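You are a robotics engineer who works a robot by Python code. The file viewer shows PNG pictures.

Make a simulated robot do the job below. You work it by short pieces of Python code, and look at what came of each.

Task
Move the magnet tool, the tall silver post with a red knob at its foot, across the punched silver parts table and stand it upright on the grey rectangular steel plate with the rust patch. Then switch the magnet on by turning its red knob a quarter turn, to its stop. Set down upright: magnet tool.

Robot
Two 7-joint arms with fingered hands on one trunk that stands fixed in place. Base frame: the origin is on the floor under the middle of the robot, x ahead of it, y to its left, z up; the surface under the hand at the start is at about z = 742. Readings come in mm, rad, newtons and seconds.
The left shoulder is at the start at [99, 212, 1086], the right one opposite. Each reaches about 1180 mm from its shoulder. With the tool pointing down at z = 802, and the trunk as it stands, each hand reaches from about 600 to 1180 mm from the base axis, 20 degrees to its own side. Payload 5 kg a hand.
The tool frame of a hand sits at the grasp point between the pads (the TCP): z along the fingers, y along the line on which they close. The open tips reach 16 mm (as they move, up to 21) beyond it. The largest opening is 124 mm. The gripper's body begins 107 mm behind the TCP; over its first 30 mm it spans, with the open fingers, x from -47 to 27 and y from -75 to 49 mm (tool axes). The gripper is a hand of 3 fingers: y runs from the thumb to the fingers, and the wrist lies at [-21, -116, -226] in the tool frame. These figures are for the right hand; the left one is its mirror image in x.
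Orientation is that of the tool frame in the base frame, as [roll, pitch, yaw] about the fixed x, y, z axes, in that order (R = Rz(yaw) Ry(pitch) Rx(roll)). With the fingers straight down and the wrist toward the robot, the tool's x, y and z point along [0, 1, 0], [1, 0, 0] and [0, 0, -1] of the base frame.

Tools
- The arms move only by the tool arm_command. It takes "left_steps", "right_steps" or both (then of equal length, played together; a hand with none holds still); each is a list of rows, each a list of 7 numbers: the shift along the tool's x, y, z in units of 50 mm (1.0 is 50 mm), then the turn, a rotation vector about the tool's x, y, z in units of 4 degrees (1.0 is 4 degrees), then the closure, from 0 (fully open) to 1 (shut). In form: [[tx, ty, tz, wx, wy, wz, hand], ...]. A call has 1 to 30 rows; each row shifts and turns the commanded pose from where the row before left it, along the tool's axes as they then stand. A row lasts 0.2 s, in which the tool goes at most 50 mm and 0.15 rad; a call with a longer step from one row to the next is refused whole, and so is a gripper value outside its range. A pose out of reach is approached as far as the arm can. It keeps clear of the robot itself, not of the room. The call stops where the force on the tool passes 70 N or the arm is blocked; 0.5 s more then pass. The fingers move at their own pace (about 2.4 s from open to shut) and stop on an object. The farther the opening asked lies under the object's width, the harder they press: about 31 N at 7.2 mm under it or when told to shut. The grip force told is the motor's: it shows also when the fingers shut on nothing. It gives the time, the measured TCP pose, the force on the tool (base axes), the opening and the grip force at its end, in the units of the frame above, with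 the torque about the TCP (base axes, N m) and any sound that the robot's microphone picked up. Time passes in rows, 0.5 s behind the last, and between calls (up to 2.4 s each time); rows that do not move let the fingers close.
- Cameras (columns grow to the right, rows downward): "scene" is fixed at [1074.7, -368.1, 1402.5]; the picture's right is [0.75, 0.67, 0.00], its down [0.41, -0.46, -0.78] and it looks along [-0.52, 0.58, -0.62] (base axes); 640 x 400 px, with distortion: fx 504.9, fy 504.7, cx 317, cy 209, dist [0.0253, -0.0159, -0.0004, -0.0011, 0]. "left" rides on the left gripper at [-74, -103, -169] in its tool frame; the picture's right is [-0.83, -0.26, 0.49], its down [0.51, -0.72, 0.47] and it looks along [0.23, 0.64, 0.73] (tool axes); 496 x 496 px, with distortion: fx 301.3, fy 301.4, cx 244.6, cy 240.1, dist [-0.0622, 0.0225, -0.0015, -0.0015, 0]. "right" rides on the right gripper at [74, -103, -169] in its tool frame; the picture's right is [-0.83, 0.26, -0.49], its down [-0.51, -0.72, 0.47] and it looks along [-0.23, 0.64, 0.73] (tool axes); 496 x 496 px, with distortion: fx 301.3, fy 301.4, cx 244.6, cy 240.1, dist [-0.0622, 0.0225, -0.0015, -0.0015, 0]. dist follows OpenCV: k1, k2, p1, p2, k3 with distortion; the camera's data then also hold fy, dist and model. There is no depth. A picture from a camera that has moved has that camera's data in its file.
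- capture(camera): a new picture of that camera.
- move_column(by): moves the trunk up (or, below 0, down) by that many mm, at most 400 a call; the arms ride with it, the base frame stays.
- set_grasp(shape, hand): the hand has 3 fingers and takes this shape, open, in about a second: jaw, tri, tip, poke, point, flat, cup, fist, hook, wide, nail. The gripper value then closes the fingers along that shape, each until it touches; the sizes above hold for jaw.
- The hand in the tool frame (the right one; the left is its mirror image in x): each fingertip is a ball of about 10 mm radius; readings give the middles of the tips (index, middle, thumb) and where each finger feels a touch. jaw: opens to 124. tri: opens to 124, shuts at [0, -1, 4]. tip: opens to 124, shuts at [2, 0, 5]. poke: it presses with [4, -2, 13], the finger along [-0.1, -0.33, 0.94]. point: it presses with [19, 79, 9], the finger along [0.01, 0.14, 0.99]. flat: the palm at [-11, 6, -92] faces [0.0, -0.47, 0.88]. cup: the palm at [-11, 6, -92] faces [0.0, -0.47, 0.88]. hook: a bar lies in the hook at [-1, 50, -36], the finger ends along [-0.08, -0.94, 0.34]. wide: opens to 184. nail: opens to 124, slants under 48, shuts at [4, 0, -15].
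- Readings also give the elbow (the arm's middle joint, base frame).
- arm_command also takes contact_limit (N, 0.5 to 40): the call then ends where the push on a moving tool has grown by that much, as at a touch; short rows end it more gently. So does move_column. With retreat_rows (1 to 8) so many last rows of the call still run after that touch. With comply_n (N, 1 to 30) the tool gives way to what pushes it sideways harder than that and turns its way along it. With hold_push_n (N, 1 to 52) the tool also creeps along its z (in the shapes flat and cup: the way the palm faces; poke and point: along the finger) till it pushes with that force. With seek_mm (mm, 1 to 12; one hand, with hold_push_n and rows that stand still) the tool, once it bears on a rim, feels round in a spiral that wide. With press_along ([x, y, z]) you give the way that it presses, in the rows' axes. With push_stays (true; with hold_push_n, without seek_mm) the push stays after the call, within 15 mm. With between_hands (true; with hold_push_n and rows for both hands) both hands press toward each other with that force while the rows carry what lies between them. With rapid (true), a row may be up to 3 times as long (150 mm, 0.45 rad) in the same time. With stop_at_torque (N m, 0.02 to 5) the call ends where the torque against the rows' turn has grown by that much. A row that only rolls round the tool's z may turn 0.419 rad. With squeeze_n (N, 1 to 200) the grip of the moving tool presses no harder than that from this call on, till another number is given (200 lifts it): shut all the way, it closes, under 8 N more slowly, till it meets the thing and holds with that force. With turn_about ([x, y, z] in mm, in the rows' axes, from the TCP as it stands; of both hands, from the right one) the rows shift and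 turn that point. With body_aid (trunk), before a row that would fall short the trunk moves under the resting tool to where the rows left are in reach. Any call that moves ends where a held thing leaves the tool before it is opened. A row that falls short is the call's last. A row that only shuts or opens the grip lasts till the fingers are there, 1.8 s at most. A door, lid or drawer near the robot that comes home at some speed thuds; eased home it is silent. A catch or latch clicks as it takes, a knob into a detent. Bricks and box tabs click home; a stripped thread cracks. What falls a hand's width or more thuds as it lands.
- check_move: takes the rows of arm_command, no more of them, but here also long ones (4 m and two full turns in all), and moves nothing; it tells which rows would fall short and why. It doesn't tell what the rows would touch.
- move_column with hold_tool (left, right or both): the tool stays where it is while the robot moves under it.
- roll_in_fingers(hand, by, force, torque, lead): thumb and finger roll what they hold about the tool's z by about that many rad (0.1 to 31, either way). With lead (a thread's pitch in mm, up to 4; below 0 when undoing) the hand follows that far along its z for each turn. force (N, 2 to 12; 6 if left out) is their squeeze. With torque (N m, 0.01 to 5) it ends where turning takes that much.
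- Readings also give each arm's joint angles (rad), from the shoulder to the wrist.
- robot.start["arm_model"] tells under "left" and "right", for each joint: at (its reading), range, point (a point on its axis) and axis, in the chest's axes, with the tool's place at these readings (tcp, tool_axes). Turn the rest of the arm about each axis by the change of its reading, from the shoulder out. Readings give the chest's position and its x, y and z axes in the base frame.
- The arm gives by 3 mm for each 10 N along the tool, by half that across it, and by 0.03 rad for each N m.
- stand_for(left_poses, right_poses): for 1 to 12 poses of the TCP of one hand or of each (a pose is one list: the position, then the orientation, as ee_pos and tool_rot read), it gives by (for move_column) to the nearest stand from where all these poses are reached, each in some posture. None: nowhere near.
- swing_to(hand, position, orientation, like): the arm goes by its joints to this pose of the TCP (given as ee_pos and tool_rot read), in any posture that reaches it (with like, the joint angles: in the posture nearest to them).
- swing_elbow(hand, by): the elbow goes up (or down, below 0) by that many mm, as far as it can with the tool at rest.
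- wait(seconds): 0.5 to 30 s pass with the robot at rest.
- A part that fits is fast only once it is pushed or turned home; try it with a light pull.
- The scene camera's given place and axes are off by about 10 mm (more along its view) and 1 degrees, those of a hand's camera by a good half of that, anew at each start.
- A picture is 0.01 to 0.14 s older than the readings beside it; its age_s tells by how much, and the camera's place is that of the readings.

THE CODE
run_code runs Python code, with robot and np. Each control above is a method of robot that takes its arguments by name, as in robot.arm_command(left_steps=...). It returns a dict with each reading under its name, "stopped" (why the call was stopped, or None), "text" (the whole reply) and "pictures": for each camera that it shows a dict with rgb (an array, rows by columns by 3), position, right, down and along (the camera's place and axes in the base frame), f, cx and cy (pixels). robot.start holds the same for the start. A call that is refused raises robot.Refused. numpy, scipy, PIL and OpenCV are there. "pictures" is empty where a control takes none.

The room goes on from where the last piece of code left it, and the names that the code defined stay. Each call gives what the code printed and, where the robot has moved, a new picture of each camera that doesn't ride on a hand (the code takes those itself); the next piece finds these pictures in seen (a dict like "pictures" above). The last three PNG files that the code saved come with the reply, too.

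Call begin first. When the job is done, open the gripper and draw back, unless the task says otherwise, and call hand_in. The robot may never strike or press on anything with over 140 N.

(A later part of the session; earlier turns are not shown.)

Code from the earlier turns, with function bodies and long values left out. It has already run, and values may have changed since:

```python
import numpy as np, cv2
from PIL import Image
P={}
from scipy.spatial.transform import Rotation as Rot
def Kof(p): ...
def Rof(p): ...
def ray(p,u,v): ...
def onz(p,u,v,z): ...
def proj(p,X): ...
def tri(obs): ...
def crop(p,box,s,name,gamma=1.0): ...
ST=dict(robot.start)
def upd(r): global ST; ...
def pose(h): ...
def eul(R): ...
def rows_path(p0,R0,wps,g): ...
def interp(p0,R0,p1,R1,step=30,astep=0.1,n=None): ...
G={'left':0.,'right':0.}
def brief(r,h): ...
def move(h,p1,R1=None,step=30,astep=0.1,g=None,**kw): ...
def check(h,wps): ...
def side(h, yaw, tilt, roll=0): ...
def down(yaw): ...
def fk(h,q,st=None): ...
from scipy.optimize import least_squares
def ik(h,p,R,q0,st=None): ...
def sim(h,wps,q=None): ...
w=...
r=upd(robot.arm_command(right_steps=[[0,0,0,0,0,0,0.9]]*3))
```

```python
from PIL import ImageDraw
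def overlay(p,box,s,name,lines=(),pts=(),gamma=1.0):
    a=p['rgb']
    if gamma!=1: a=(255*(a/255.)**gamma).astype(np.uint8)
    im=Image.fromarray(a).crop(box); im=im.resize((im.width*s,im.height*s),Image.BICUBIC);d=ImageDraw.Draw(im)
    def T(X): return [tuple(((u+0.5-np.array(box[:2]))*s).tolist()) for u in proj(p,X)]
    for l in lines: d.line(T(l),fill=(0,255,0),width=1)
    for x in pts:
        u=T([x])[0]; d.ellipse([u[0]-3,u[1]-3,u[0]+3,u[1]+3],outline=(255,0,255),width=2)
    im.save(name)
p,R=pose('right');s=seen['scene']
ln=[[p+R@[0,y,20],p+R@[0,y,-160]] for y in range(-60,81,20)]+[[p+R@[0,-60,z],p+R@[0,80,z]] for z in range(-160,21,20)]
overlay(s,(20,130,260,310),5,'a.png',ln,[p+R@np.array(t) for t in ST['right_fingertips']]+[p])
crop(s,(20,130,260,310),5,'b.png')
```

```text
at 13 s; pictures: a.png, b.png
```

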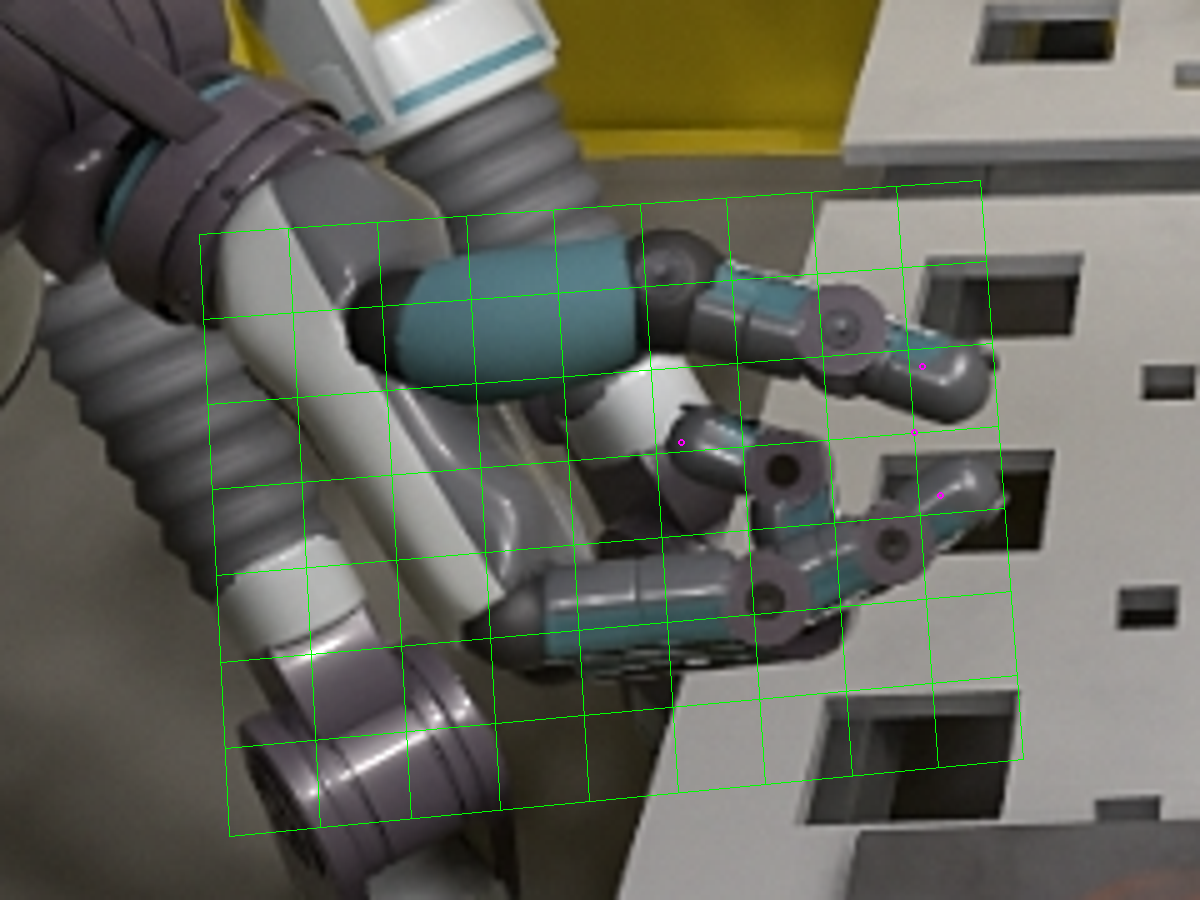

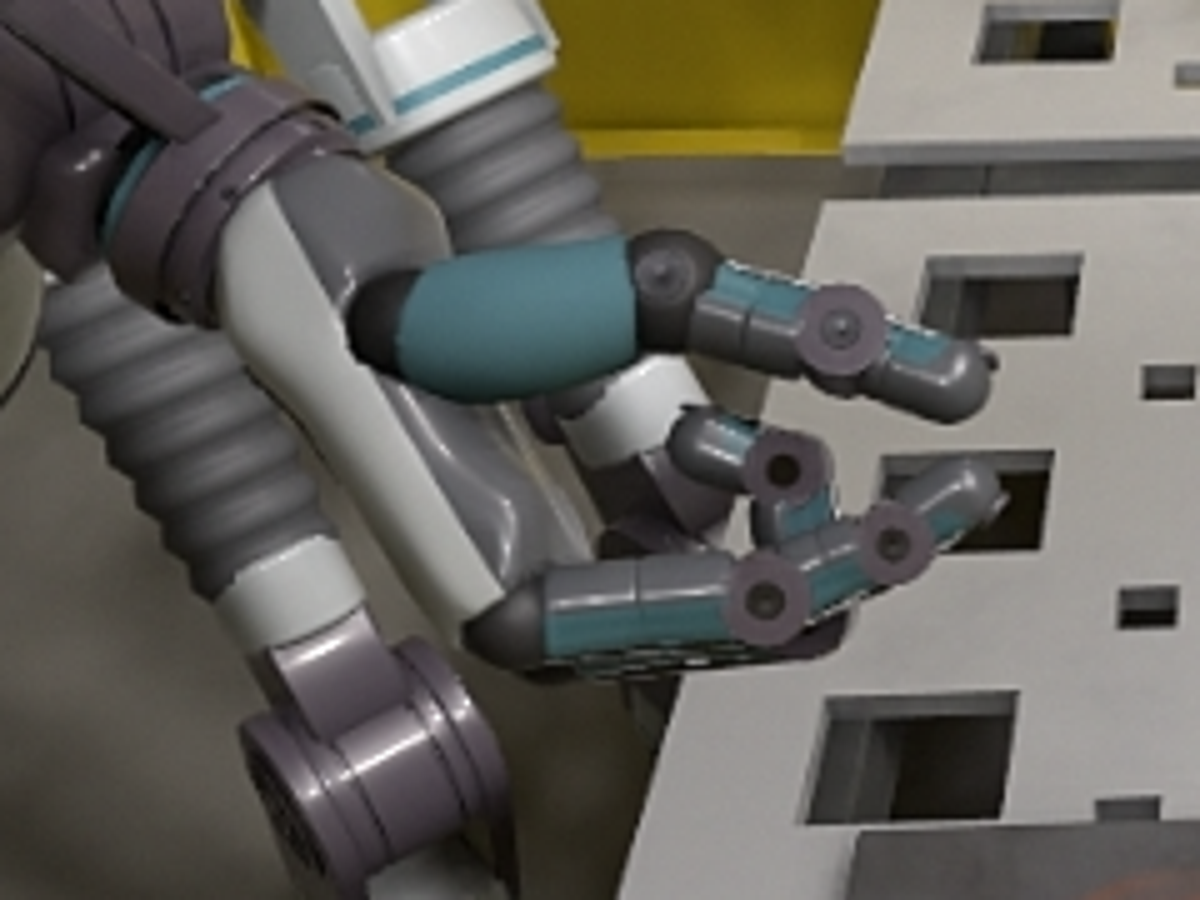

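```python
r=move('right',[660,-330,1020],side('right',60,40))
Rg=side('left',15,20);pg=np.array([833,510,878.])
r=move('left',pg-150*Rg[:,2]+[0,0,130],Rg)
p=robot.capture(camera='left')['pictures']['left'];P['left2']=p
overlay(p,(0,0,496,496),2,'a.png',[[[833,510,742],[833,510,942]]],gamma=0.8)
```

```text
stopped: None | t 15.6 pos [662.0, -332.0, 1021.5] rot [3.139, -0.868, 1.045] F [0.7, 0.2, 0.5] T [-0.04, -0.04, -0.01] open 13.6 gf 0.0 q [0.361, 1.213, -0.073, 2.199, 0.761, -0.74, 1.627] elbow [89.0, -659.0, 1111.2]
   > right joints allow a turn about the tool's z of: [1.92, -6.283]
stopped: None | t 20.5 pos [696.9, 472.7, 1061.3] rot [-3.128, 1.223, -2.869] F [-0.7, -0.2, -0.3] T [0.0, 0.0, -0.02] open 123.6 gf 0.1 q [0.578, 0.215, 0.094, 2.171, -0.688, -1.393, 2.011] elbow [180.7, 317.5, 829.3]
   > left joints allow a turn about the tool's z of: [2.967, -4.014]
at 20 s; pictures: scene, a.png
```

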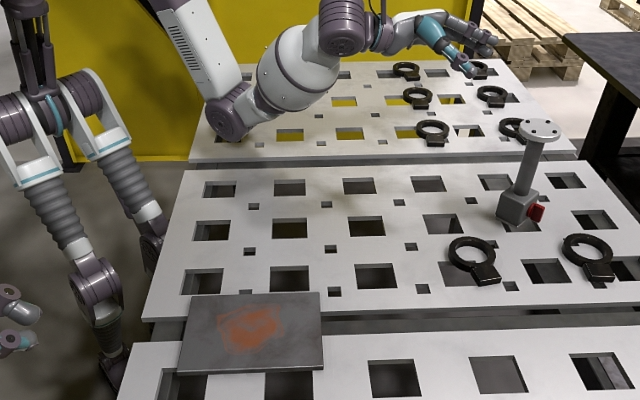

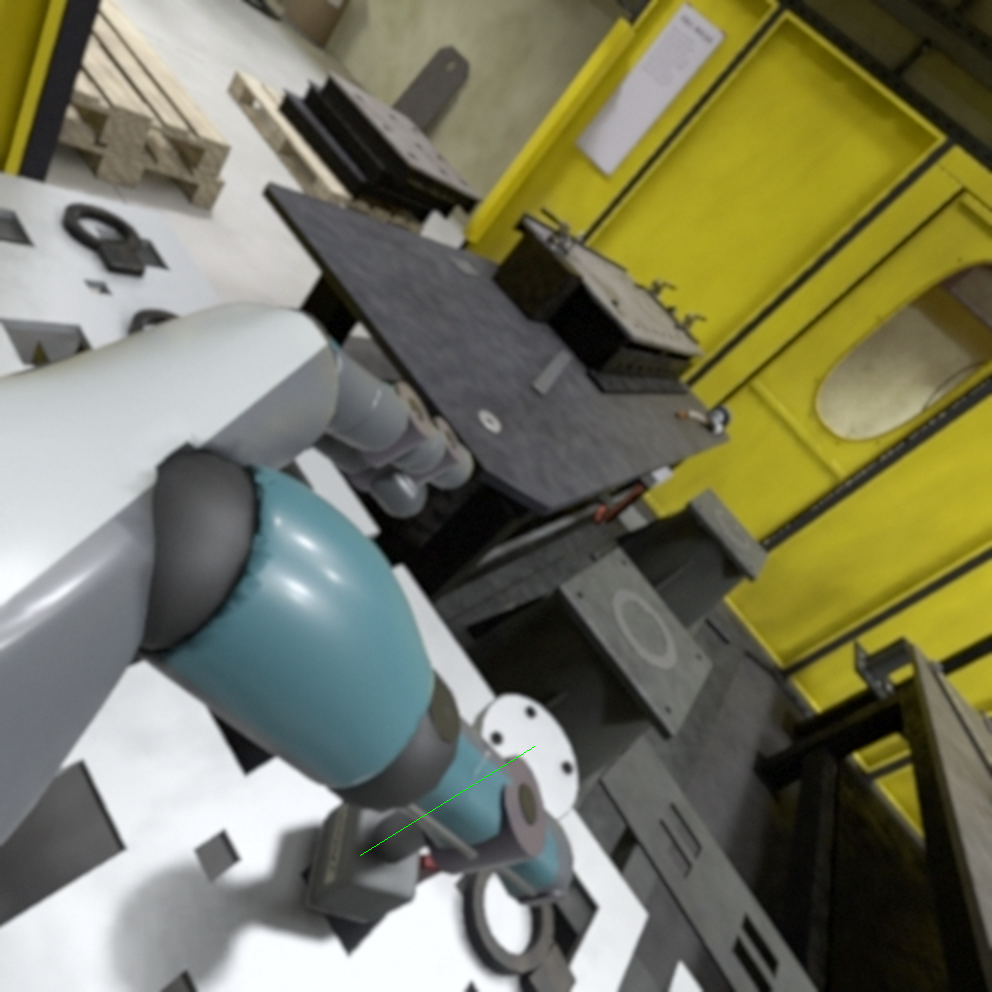

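```python
r=upd(robot.swing_elbow(hand='left',by=200));brief(r,'left')
```

```text
stopped: None | t 23.0 pos [697.0, 472.5, 1060.9] rot [-3.132, 1.224, -2.875] F [0.7, -0.2, 1.0] T [0.0, 0.0, 0.03] open 123.6 gf 0.1 q [0.754, 0.953, -0.503, 2.169, -0.291, -1.787, 2.721] elbow [187.5, 592.2, 1024.6]
at 23 s; pictures: scene
```

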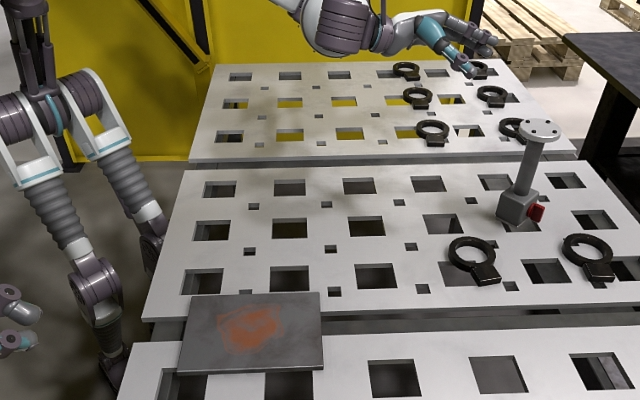

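```python
Rg=side('left',3,20)
w=[(pg-130*Rg[:,2]+[0,0,50],Rg),(pg-90*Rg[:,2],Rg),(pg,Rg),(pg+[0,0,80],Rg),([760,200,955],side('left',-42,20)),([655,-40,955],side('left',-87,20)),([655,-40,885],side('left',-87,20))]
sim('left',w);check('left',w)
r=move('left',*w[0],step=20)
p=robot.capture(camera='left')['pictures']['left'];P['left3']=p
overlay(p,(0,0,496,496),2,'a.png',[[[833,510,742],[833,510,942]]],gamma=0.8)
```

```text
[711.007 503.607 972.463] err 0.0 q [ 0.574  1.079 -0.501  2.067 -0.285 -1.4    2.888] elbow [ 133.  626. 1054.] wrist [ 498.  376. 1030.]
[748.544 505.574 908.782] err 0.0 q [ 0.62   0.969 -0.564  1.893 -0.375 -1.304  2.909] elbow [ 152.  596. 1012.] wrist [536. 378. 966.]
[833. 510. 878.] err 0.0 q [ 0.779  0.828 -0.618  1.635 -0.41  -1.182  2.87 ] elbow [213. 551. 982.] wrist [620. 383. 935.]
[833. 510. 958.] err 0.0 q [ 0.825  0.885 -0.581  1.751 -0.302 -1.263  2.767] elbow [ 219.  570. 1008.] wrist [ 620.  383. 1015.]
[760. 200. 955.] err 0.0 q [ 0.808  0.912 -0.786  2.058 -0.226 -0.856  2.595] elbow [ 208.  575. 1008.] wrist [ 520.  261. 1012.]
[655. -40. 955.] err 0.0 q [ 1.185  0.864 -1.258  2.04   0.142 -0.346  2.255] elbow [ 306.  554. 1055.] wrist [ 528.  173. 1012.]
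[655. -40. 885.] err 0.0 q [ 1.052  0.812 -1.209  1.935  0.038 -0.26   2.245] elbow [ 285.  536. 1012.] wrist [528. 173. 942.]
every row is in reach
left fingertips at the last pose, as now bent (base frame): [[728.0, -42.0, 891.0], [729.0, -35.0, 867.0], [585.0, -45.0, 884.0]]
stopped: None | t 24.5 pos [709.8, 504.5, 973.3] rot [3.14, 1.222, -3.086] F [-0.4, -0.2, 0.3] T [0.02, 0.0, -0.02] open 123.6 gf 0.0 q [0.431, 0.86, -0.222, 2.065, -0.367, -1.319, 2.646] elbow [106.2, 571.9, 968.0]
   > left joints allow a turn about the tool's z of: [2.967, -2.094]
at 25 s; pictures: scene, a.png
```

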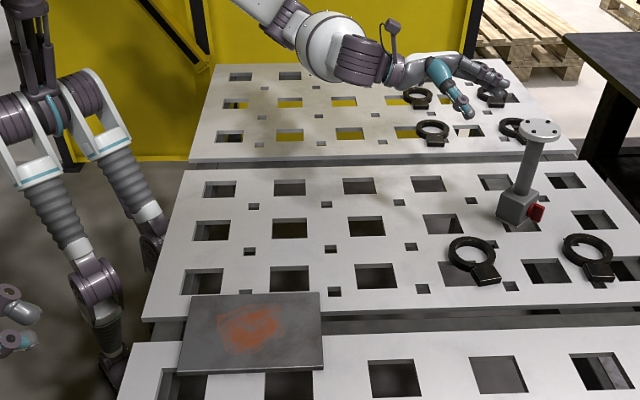

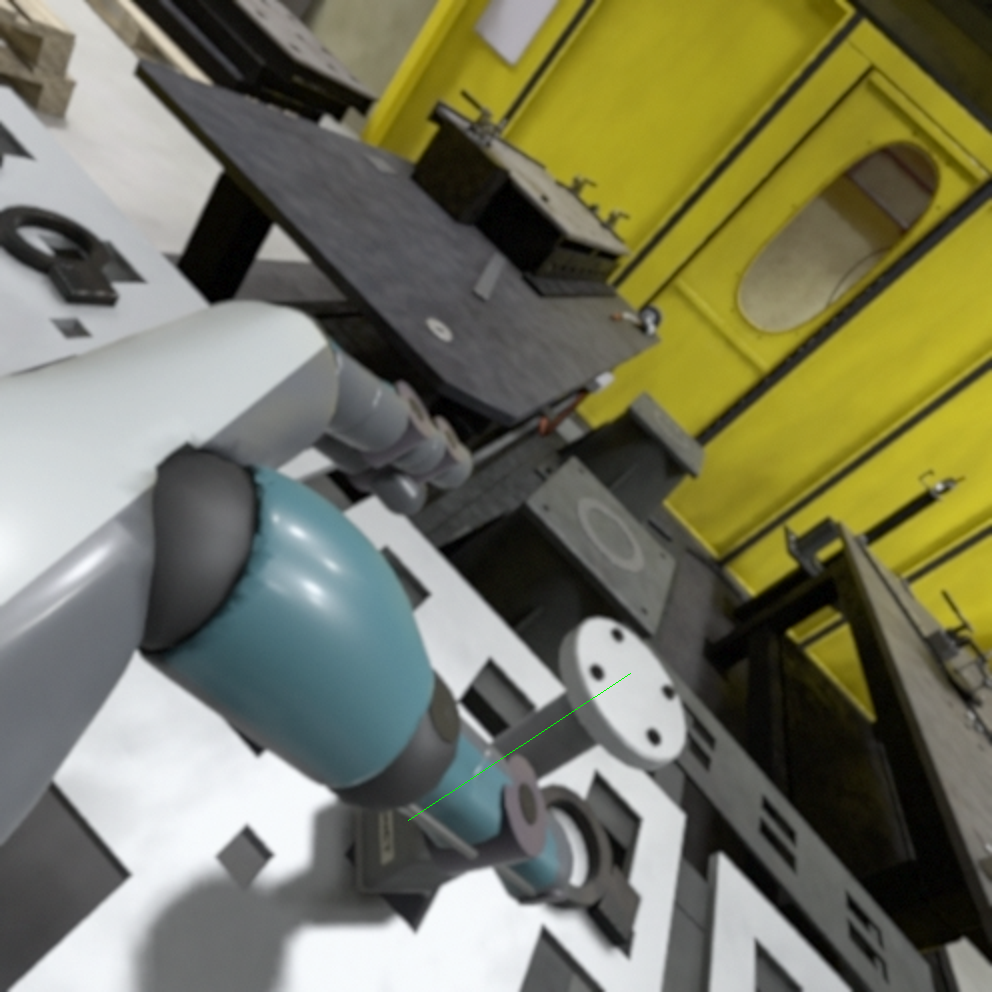

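```python
obs=[(P['left'],526.3/2-.25,265.3/2-.25),(P['left1'],633.3/2-.25,440.5/2-.25),(P['left2'],532/2-.25,752.5/2-.25),(P['left3'],634/2-.25,683.5/2-.25)]
print(tri(obs))
p=P['left3'];pp,R=pose('left')
tips=[pp+R@np.array(t) for t in ST['left_fingertips']]
print(proj(p,tips)*2)
overlay(p,(160,190,320,470),4,'a.png',[],tips,gamma=0.8)
```

```text
(array([833.294, 507.002, 941.345]), [3.6190019113259075, 3.19947876828378, 1.422221041561776, 2.4796104287581904])
[[457.316 447.421]
 [410.587 476.303]
 [546.225 817.533]]
at 25 s; pictures: a.png
```

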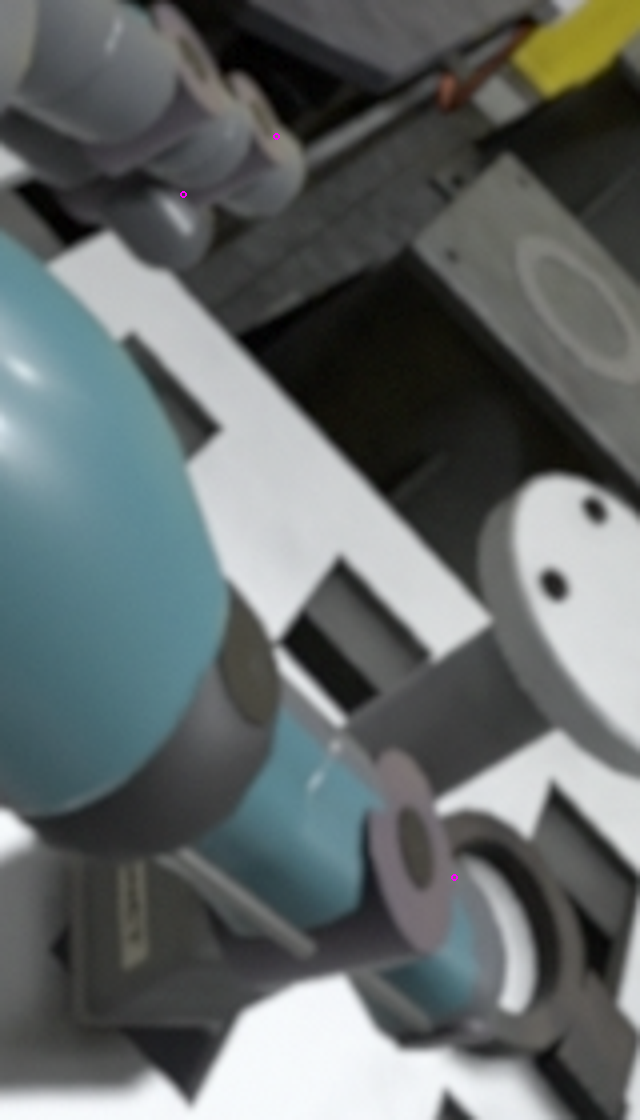

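```python
def corr(p,c):
    q=dict(p);R=Rof(p);U,_,Vt=np.linalg.svd(R);R=U@Vt
    q['position']=np.array(p['position'])+R@c[:3];R=R@Rot.from_rotvec(c[3:]).as_matrix()
    q['right'],q['down'],q['along']=R.T;return q
tipuv=np.array([[223.25,232.0],[200.75,244.5],[269,431]])
h2=lambda u,v:np.array([u/2-.25,v/2-.25])
# table features (z=742) seen in several left views
feat=[[('left',(557,544)),('left1',(629,615))],[('left',(628,561)),('left1',(690,632))],
      [('left',(744,592)),('left1',(779,661))],[('left',(833,716)),('left1',(846,754))],
      [('left',(902,430)),('left1',(896,542))],[('left',(887,508)),('left1',(883,601))],
      [('left',(697,532)),('left1',(742,612)),('left2',(217,855)),('left3',(245,855))],
      [('left1',(576,360)),('left2',(648,915)),('left3',(686,812))],
      [('left1',(447,648)),('left2',(401,565)),('left3',(375,495))]]
def res(x):
    c=x[:6];X=x[6:9];zt=x[9];out=[]
    for p,u,v in obs: out+=list(proj(corr(p,c),X)[0]-[u,v])
    out+=list(((proj(corr(P['left3'],c),tips)-tipuv)/np.array([[1.5],[1.5],[3]])).ravel())
    for i,f in enumerate(feat):
        Y=[x[10+2*i],x[11+2*i],zt]
        for k,uv in f: out+=list(proj(corr(P[k],c),Y)[0]-h2(*uv))
    out+=list(c[:3]/6)+list(c[3:]/0.012)+[(zt-742)/2]
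    return np.array(out)
x0=np.r_[np.zeros(6),833,507,941,742,np.ravel([onz(P[f[0][0]],*h2(*f[0][1]),742)[:2] for f in feat])]
s=least_squares(res,x0,loss='soft_l1');print(s.x[:10]);print(s.fun.round(1));CL=s.x[:6];FL=s.x[6:9]
for k in ['left','left3']:
    q=corr(P[k],CL)
    if k=='left': print([onz(q,*h2(*uv),FL[2]) for uv in [(516,243),(565,240),(536,289),(488,289)]])
q=corr(P['left'],CL)
for z in [792,797,802]:
    print(z,[onz(q,220+u/7-.5,100+v/7-.5,z).round(1) for u,v in [(455,720),(690,592),(525,885),(770,745)]])
print([onz(q,220+u/7-.5,100+v/7-.5,742).round(1) for u,v in [(620,1000),(835,880)]])
```

```text
[  2.63   -6.321   4.827  -0.003   0.002  -0.003 823.425 504.667 954.242
 741.875]
[-0.6 -0.   0.   0.3 -0.9  0.9  0.6 -0.3  0.9 -1.2  0.1  0.1 -0.4 -2.3
 -0.6  0.1  0.9 -0.2  0.1  0.2 -0.1 -0.2 -0.1  0.2  0.2 -0.3  0.1  0.
 -0.2 -0.   0.   0.2 -0.  -0.2 -0.3 -0.1  0.4  0.2 -0.5  0.7 -0.1  0.2
 -0.2  0.2  0.4  0.4 -0.1 -0.3 -0.3 -1.1  0.3  1.1  0.6 -0.1 -1.2  0.2
  2.  -1.4  0.4 -1.1  0.8 -0.2  0.2 -0.2 -0.1]
[array([848.327, 502.36 , 954.242]), array([821.828, 478.295, 954.242]), array([798.634, 506.362, 954.242]), array([824.906, 530.124, 954.242])]
792 [array([862.5, 533.1, 792. ]), array([857.9, 472.2, 792. ]), array([809. , 536.7, 792. ]), array([807.6, 476.5, 792. ])]
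797 [array([857.8, 532.8, 797. ]), array([853.3, 472.6, 797. ]), array([805. , 536.3, 797. ]), array([803.7, 476.9, 797. ])]
802 [array([853.1, 532.4, 802. ]), array([848.7, 473.1, 802. ]), array([801. , 535.8, 802. ]), array([799.7, 477.3, 802. ])]
[array([804.1, 533.9, 742. ]), array([803.2, 477.5, 742. ])]
at 25 s; pictures: none, as the robot has not moved
```

```python
def cap(c,key=None):
    p=robot.capture(camera=c)['pictures'][c]
    if key: P[key]=p
    return p
pg=np.array([826,505,885.])
r=move('left',pg-65*Rg[:,2],Rg,step=15)
p=cap('left','left4')
overlay(corr(p,CL),(100,100,496,496),3,'a.png',[[[826,505,742],[826,505,953]]],[FL],gamma=0.8)
```

```text
stopped: None | t 26.1 pos [766.7, 499.9, 904.4] rot [3.139, 1.219, -3.092] F [0.1, 0.0, -0.4] T [0.01, 0.01, 0.0] open 123.6 gf 0.0 q [0.532, 0.747, -0.309, 1.85, -0.461, -1.203, 2.674] elbow [141.2, 530.6, 933.0]
   > left joints allow a turn about the tool's z of: [3.142, -2.793]
at 26 s; pictures: scene, a.png
```

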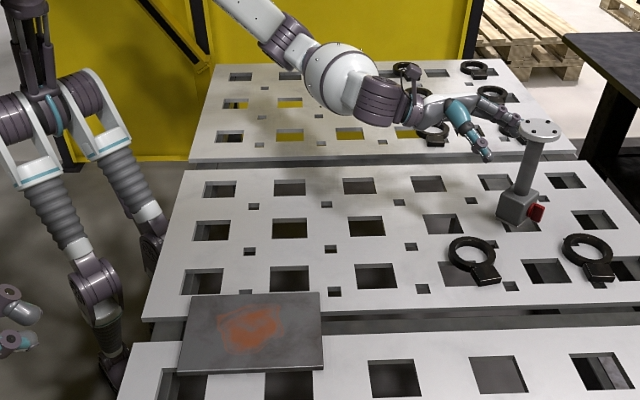

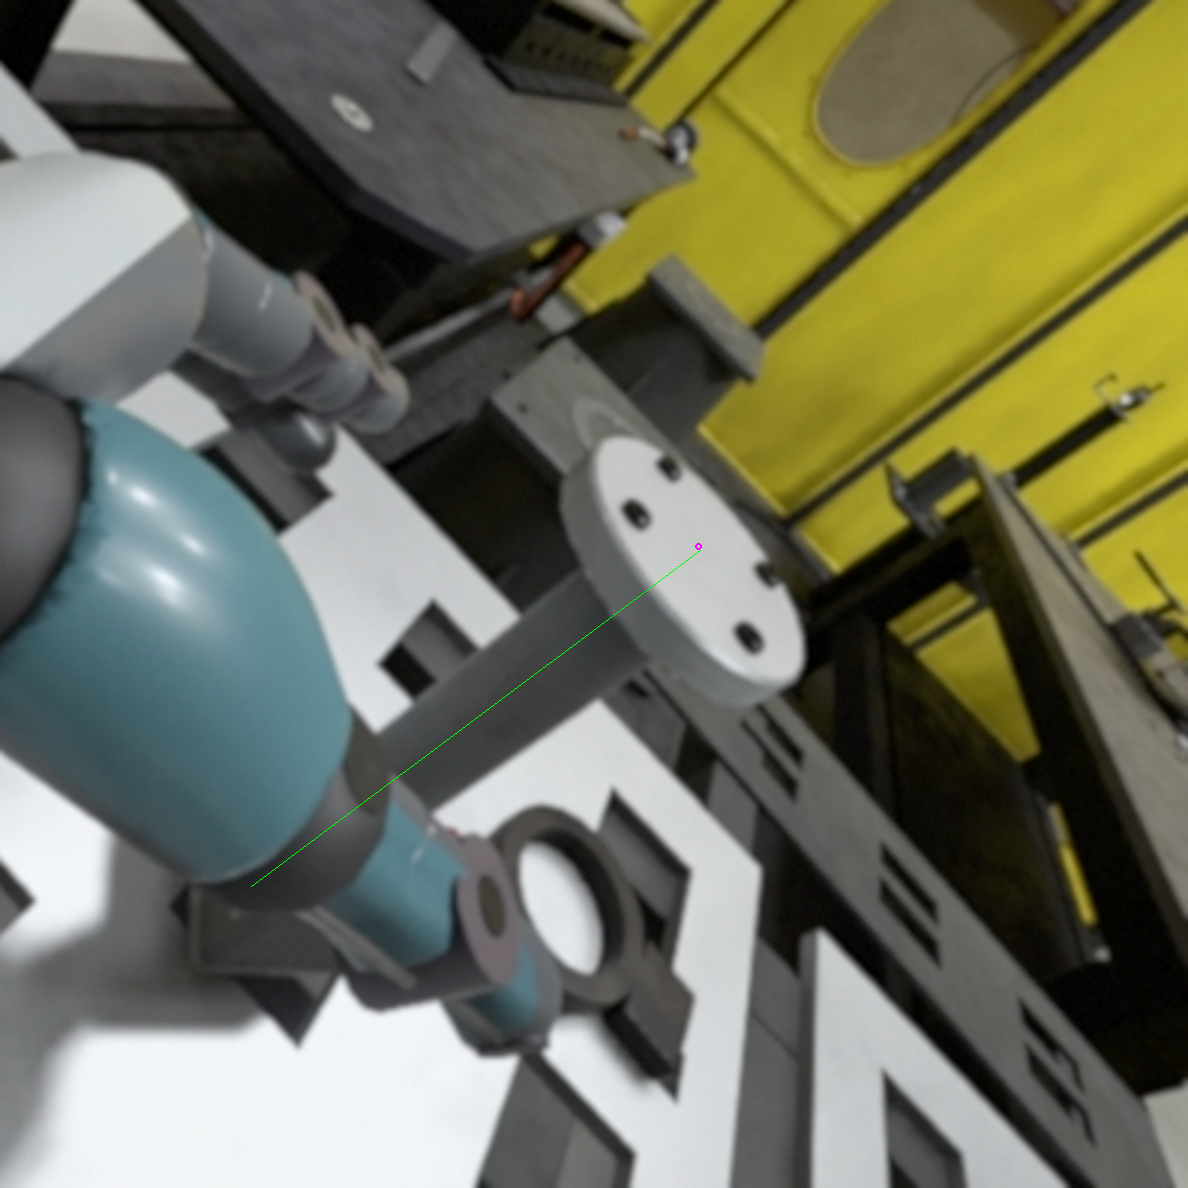

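```python
Rg=side('left',3,12);pg=np.array([824.5,504.5,888.])-1*Rg[:,2]
r=move('left',pg-55*Rg[:,2],Rg,step=10,astep=0.04)
r=move('left',pg,Rg,step=8,contact_limit=6)
p=cap('left','left5')
overlay(corr(p,CL),(100,50,496,496),3,'a.png',[[[824.5,504.5,742],[824.5,504.5,953]]],[FL,pose('left')[0]],gamma=0.8)
```

```text
stopped: None | t 27.3 pos [768.7, 502.8, 901.5] rot [3.125, 1.359, -3.109] F [0.0, -1.0, -0.3] T [-0.03, -0.02, 0.03] open 123.6 gf 0.0 q [0.468, 0.62, -0.195, 1.801, -0.663, -1.042, 2.74] elbow [122.4, 485.1, 896.3]
   > left joints allow a turn about the tool's z of: [3.316, -2.967]
stopped: None | t 30.0 pos [825.7, 504.2, 888.6] rot [-3.136, 1.363, -3.08] F [-1.3, -0.2, -0.1] T [0.0, 0.03, 0.01] open 123.6 gf 0.1 q [0.572, 0.464, -0.122, 1.641, -0.728, -0.918, 2.655] elbow [168.5, 422.4, 865.2]
   > left joints allow a turn about the tool's z of: [4.014, -3.84]
at 30 s; pictures: scene, a.png
```

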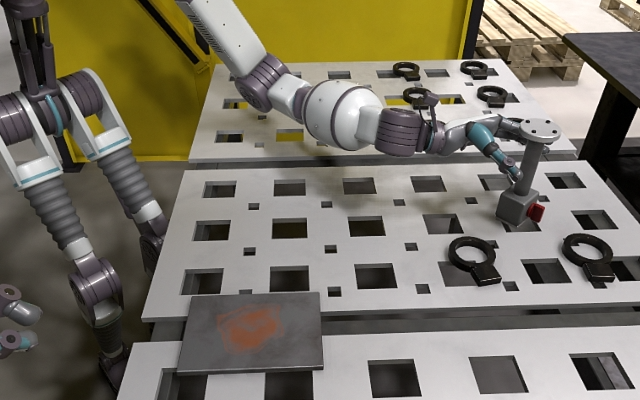

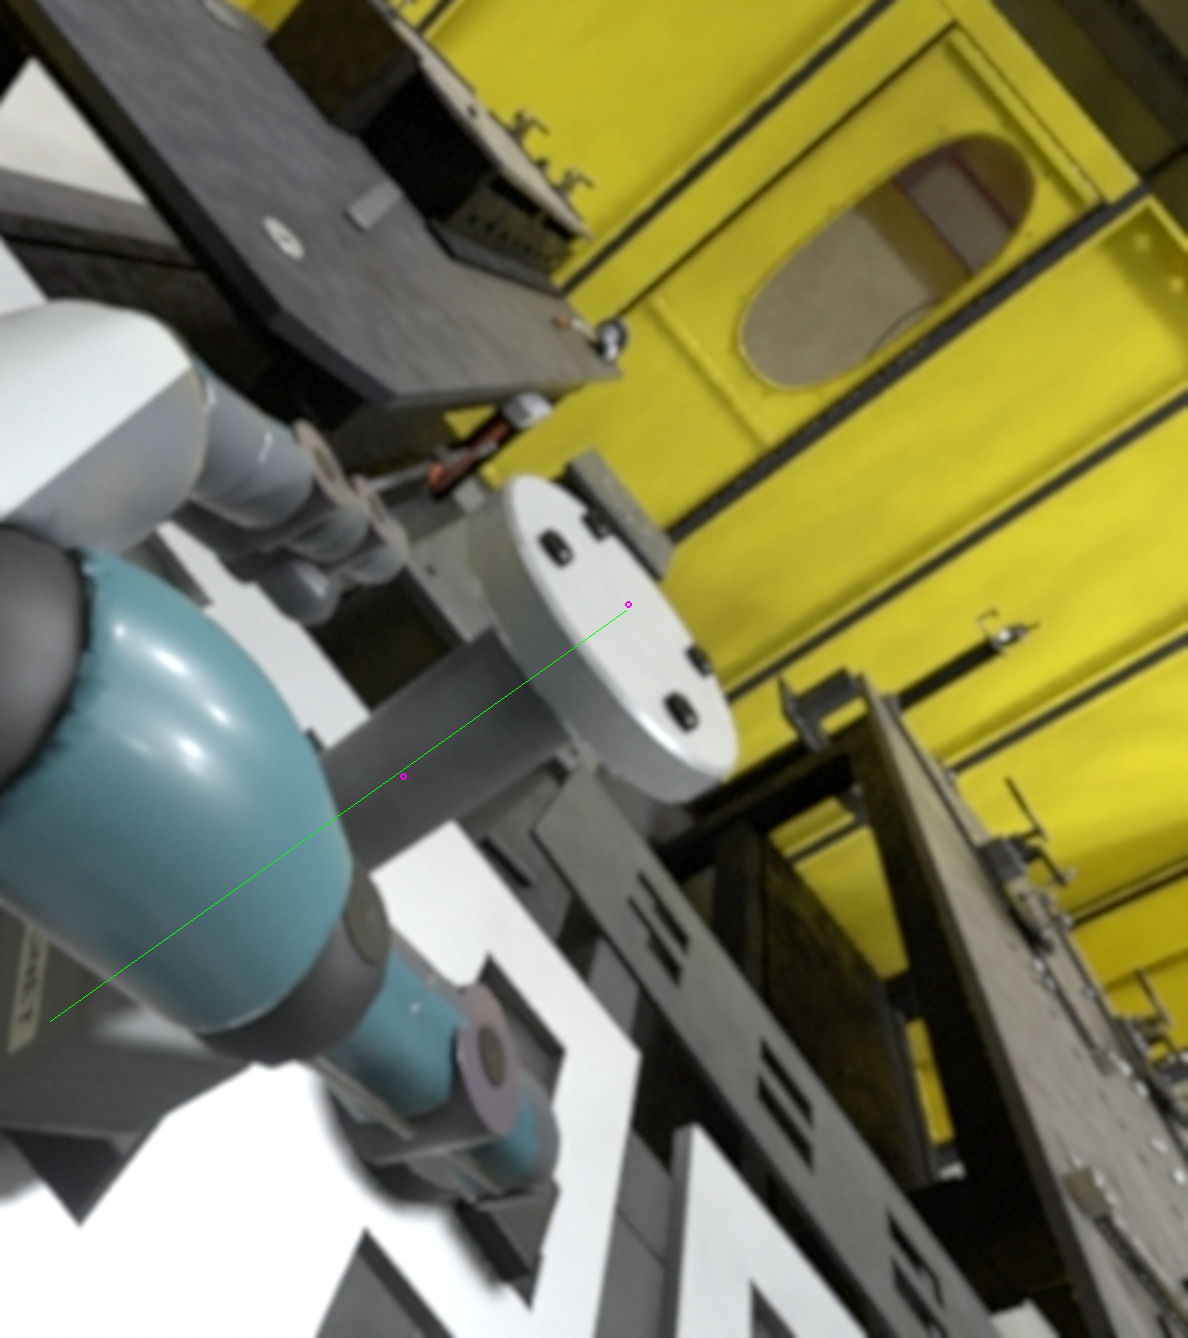

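```python
r=upd(robot.move_column(by=65,hold_tool='both'));brief(r,'left');brief(r,'right');print(r['chest position'],r['chest axes'],r['trunk travel left (down, up)'])
r=upd(robot.swing_elbow(hand='left',by=60));brief(r,'left')
```

```text
stopped: None | t 31.8 pos [825.4, 504.4, 887.0] rot [-3.136, 1.363, -3.08] F [0.1, -0.1, -0.7] T [0.01, -0.03, -0.04] open 123.6 gf 0.1 q [0.461, 0.412, -0.166, 1.408, -0.88, -0.817, 2.824] elbow [164.3, 397.0, 934.9]
stopped: None | t 31.8 pos [661.7, -330.7, 1021.4] rot [3.14, -0.867, 1.044] F [0.5, 0.1, 0.0] T [-0.01, 0.01, -0.03] open 13.6 gf 0.1 q [0.283, 1.103, -0.246, 2.061, 0.684, -0.674, 1.564] elbow [74.0, -634.7, 1132.8]
[7.2, -0.1, 1360.5] [[0.9756, 0.0, -0.2195], [0.0, 1.0, 0.0], [0.2195, 0.0, 0.9756]] [-540.0, 23.0]
stopped: None | t 33.0 pos [825.5, 503.4, 888.7] rot [-3.136, 1.365, -3.076] F [0.2, 0.1, -0.2] T [-0.03, 0.03, 0.02] open 123.6 gf 0.1 q [0.51, 0.565, -0.396, 1.4, -0.789, -0.944, 2.983] elbow [174.6, 457.4, 972.7]
   > left hand out of reach, approached as far as the arm can: row 1
at 33 s; pictures: scene
```

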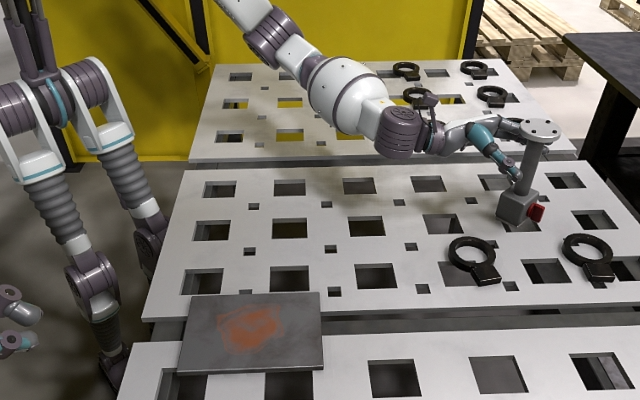

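```python
r=upd(robot.swing_elbow(hand='left',by=-35));brief(r,'left')
def grip(h,gs,**kw):
    r=upd(robot.arm_command(**{h+'_steps':[[0,0,0,0,0,0,float(g)] for g in gs]},**kw));G[h]=gs[-1];brief(r,h);print(r[h+'_fingertips']);return r
r=grip('left',[0.2,0.4,0.55,0.62,0.62])
p=cap('left','left6')
overlay(corr(p,CL),(100,150,400,450),4,'a.png',[[[824.5,504.5,742],[824.5,504.5,953]]],[FL,pose('left')[0]],gamma=0.8)
```

```text
stopped: None | t 34.0 pos [825.4, 503.5, 889.0] rot [-3.136, 1.361, -3.082] F [-0.6, 0.3, 0.3] T [-0.01, -0.01, 0.03] open 123.6 gf 0.0 q [0.457, 0.414, -0.169, 1.4, -0.88, -0.813, 2.827] elbow [166.2, 398.2, 942.0]
stopped: None | t 37.2 pos [825.4, 503.3, 888.6] rot [-3.131, 1.365, -3.075] F [0.2, 1.1, 0.2] T [0.03, 0.03, 0.01] open 45.9 gf 0.0 q [0.457, 0.414, -0.171, 1.4, -0.883, -0.815, 2.833] elbow [165.6, 397.5, 938.0]
   > left joints allow a turn about the tool's z of: [5.76, -3.84]
[[-8.6, 32.3, 5.3], [14.7, 32.7, 4.9], [0.1, -34.5, 4.9]]
at 37 s; pictures: scene, a.png
```

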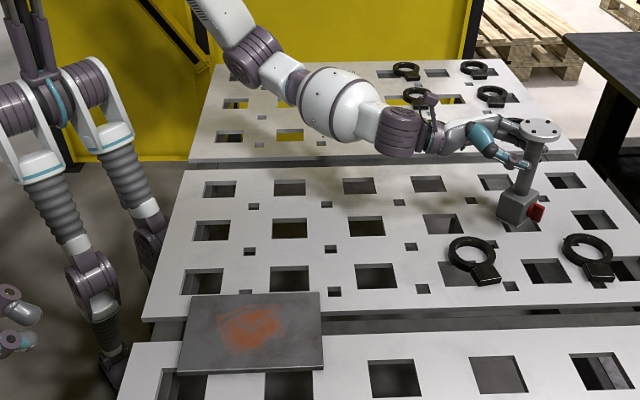

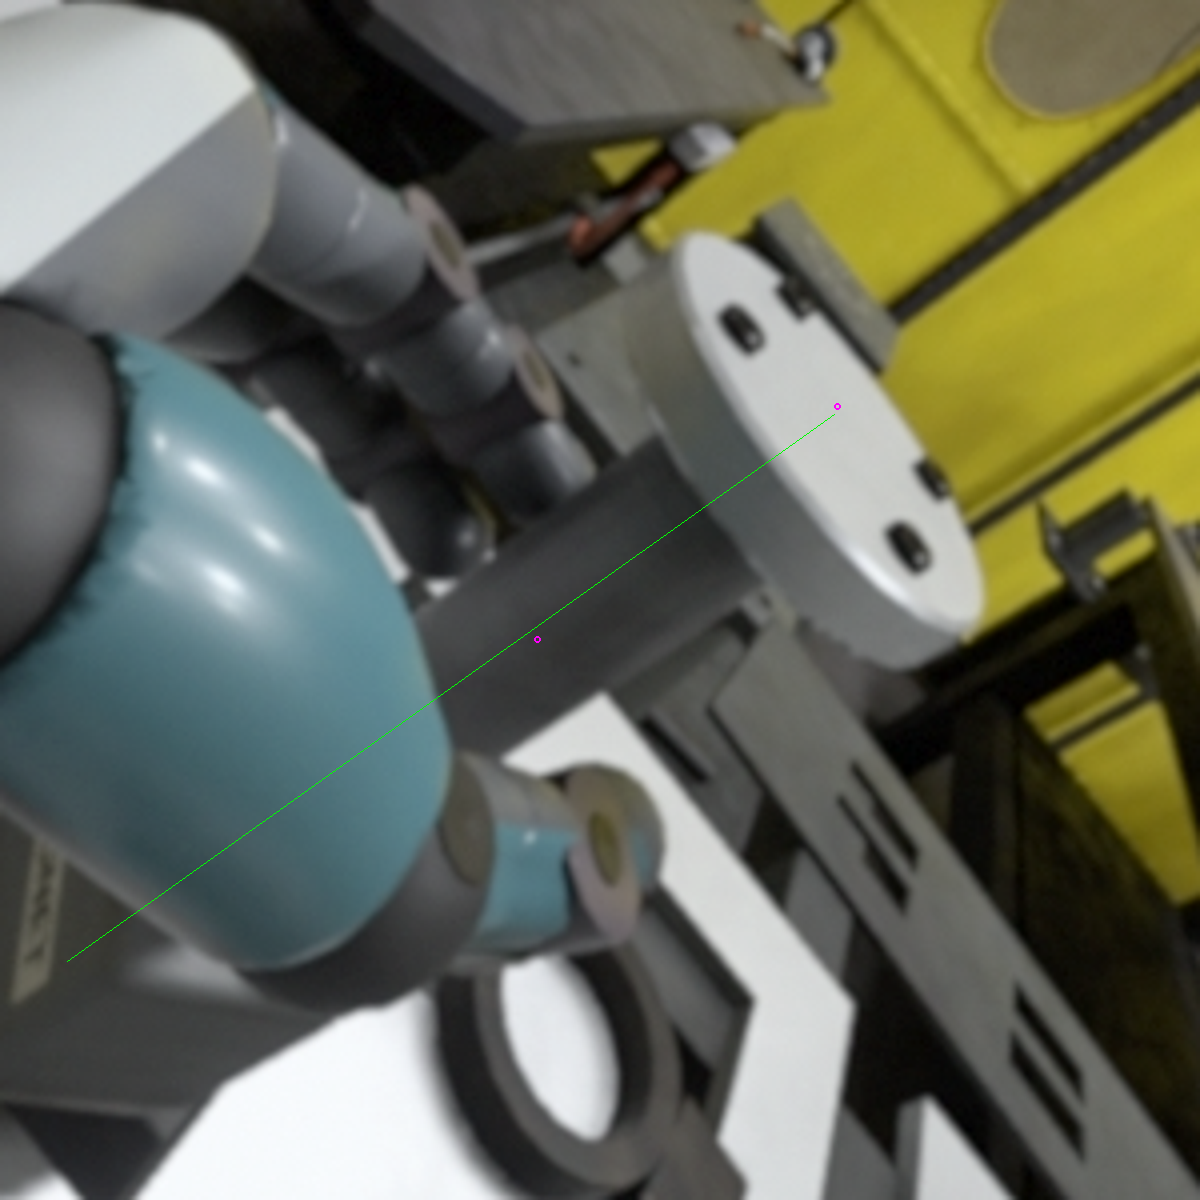

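```python
r=move('left',[823.3,504.3,888.5],pose('left')[1])
r=grip('left',[0.66,0.69,0.72,0.75,0.78,0.82,0.9,1,1,1])
p=cap('left','left7')
overlay(corr(p,CL),(100,150,400,450),4,'a.png',[[[824.5,504.5,742],[824.5,504.5,953]]],[FL,pose('left')[0]],gamma=0.8)
```

```text
stopped: None | t 37.9 pos [822.0, 506.2, 889.2] rot [-3.131, 1.365, -3.075] F [-0.2, -0.1, -0.3] T [0.0, 0.01, 0.0] open 46.5 gf 0.1 q [0.45, 0.393, -0.136, 1.407, -0.892, -0.794, 2.806] elbow [160.3, 392.4, 932.3]
   > left joints allow a turn about the tool's z of: [5.76, -3.84]
stopped: None | t 40.5 pos [823.3, 504.0, 887.5] rot [-3.139, 1.365, -3.083] F [1.3, -1.7, 0.7] T [0.07, 0.02, 0.02] open 29.9 gf 31.1 q [0.45, 0.391, -0.138, 1.405, -0.895, -0.794, 2.808] elbow [162.9, 388.8, 936.4]
   > left_touch: [[-7.7, 15.6, 1.4], [14.2, 15.4, 4.0], [0.2, -14.0, 1.3]]
   > left joints allow a turn about the tool's z of: [5.76, -3.84]
[[-7.7, 22.6, 3.0], [15.3, 23.3, 3.3], [0.0, -20.8, 1.9]]
at 41 s; pictures: scene, a.png
```

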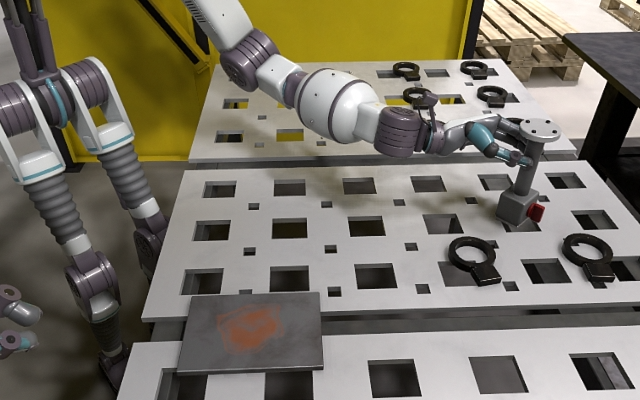

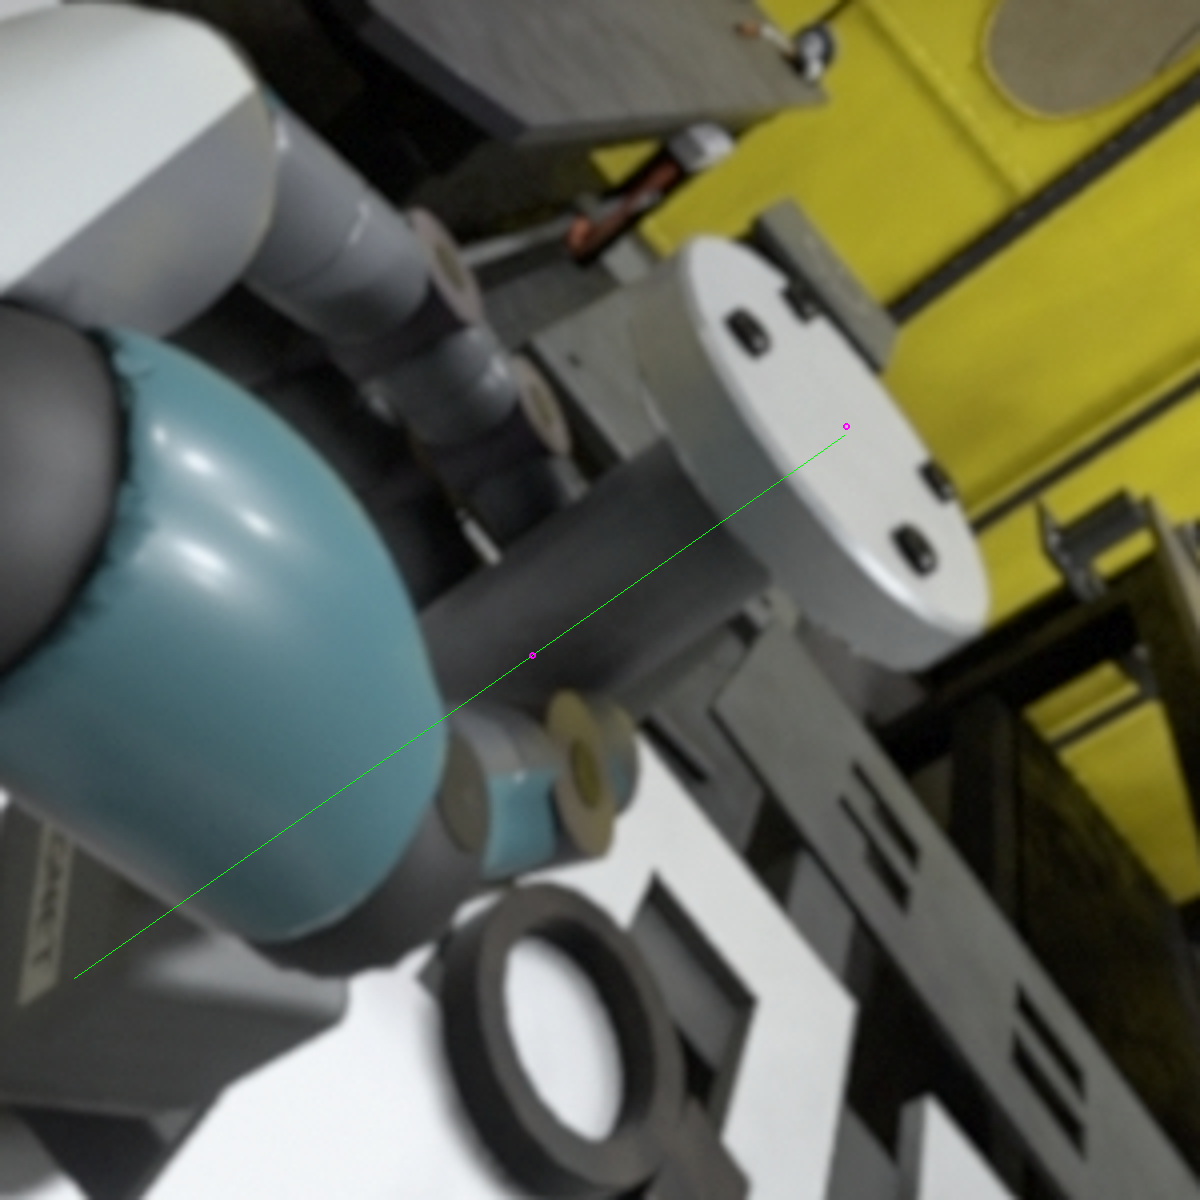

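```python
def shift(h,d,n,**kw):
    p0,R0=pose(h);t=R0.T@np.array(d,float)/50/n
    r=upd(robot.arm_command(**{h+'_steps':[[*map(float,t),0,0,0,G[h]]]*n},**kw));brief(r,h);return r
pgrasp,Rgrasp=pose('left')
r=shift('left',[0,0,18],8)
r=upd(robot.wait(seconds=1.0));brief(r,'left')
p=cap('left','left8')
crop(p,(100,150,400,450),4,'a.png',0.8)
```

```text
stopped: None | t 43.2 pos [823.2, 504.6, 905.9] rot [-3.107, 1.36, -3.05] F [-0.3, 0.0, -21.2] T [-0.15, 0.06, -0.02] open 28.9 gf 30.5 q [0.443, 0.354, -0.073, 1.454, -0.866, -0.784, 2.707] elbow [161.7, 374.2, 927.0]
   > left_touch: [[-5.9, 16.4, 4.0], [16.3, 16.4, 3.0], [7.0, -12.8, 0.6]]
   > left joints allow a turn about the tool's z of: [5.76, -3.84]
stopped: None | t 44.2 pos [823.5, 504.3, 905.2] rot [-3.107, 1.36, -3.051] F [0.0, -0.3, -21.3] T [-0.07, 0.07, 0.01] open 28.9 gf 30.6 q [0.443, 0.354, -0.073, 1.454, -0.867, -0.782, 2.709] elbow [161.7, 374.2, 927.0]
   > left_touch: [[-5.2, 16.0, 2.1], [16.4, 17.0, 4.2], [7.3, -13.4, 0.5]]
at 44 s; pictures: scene, a.png
```

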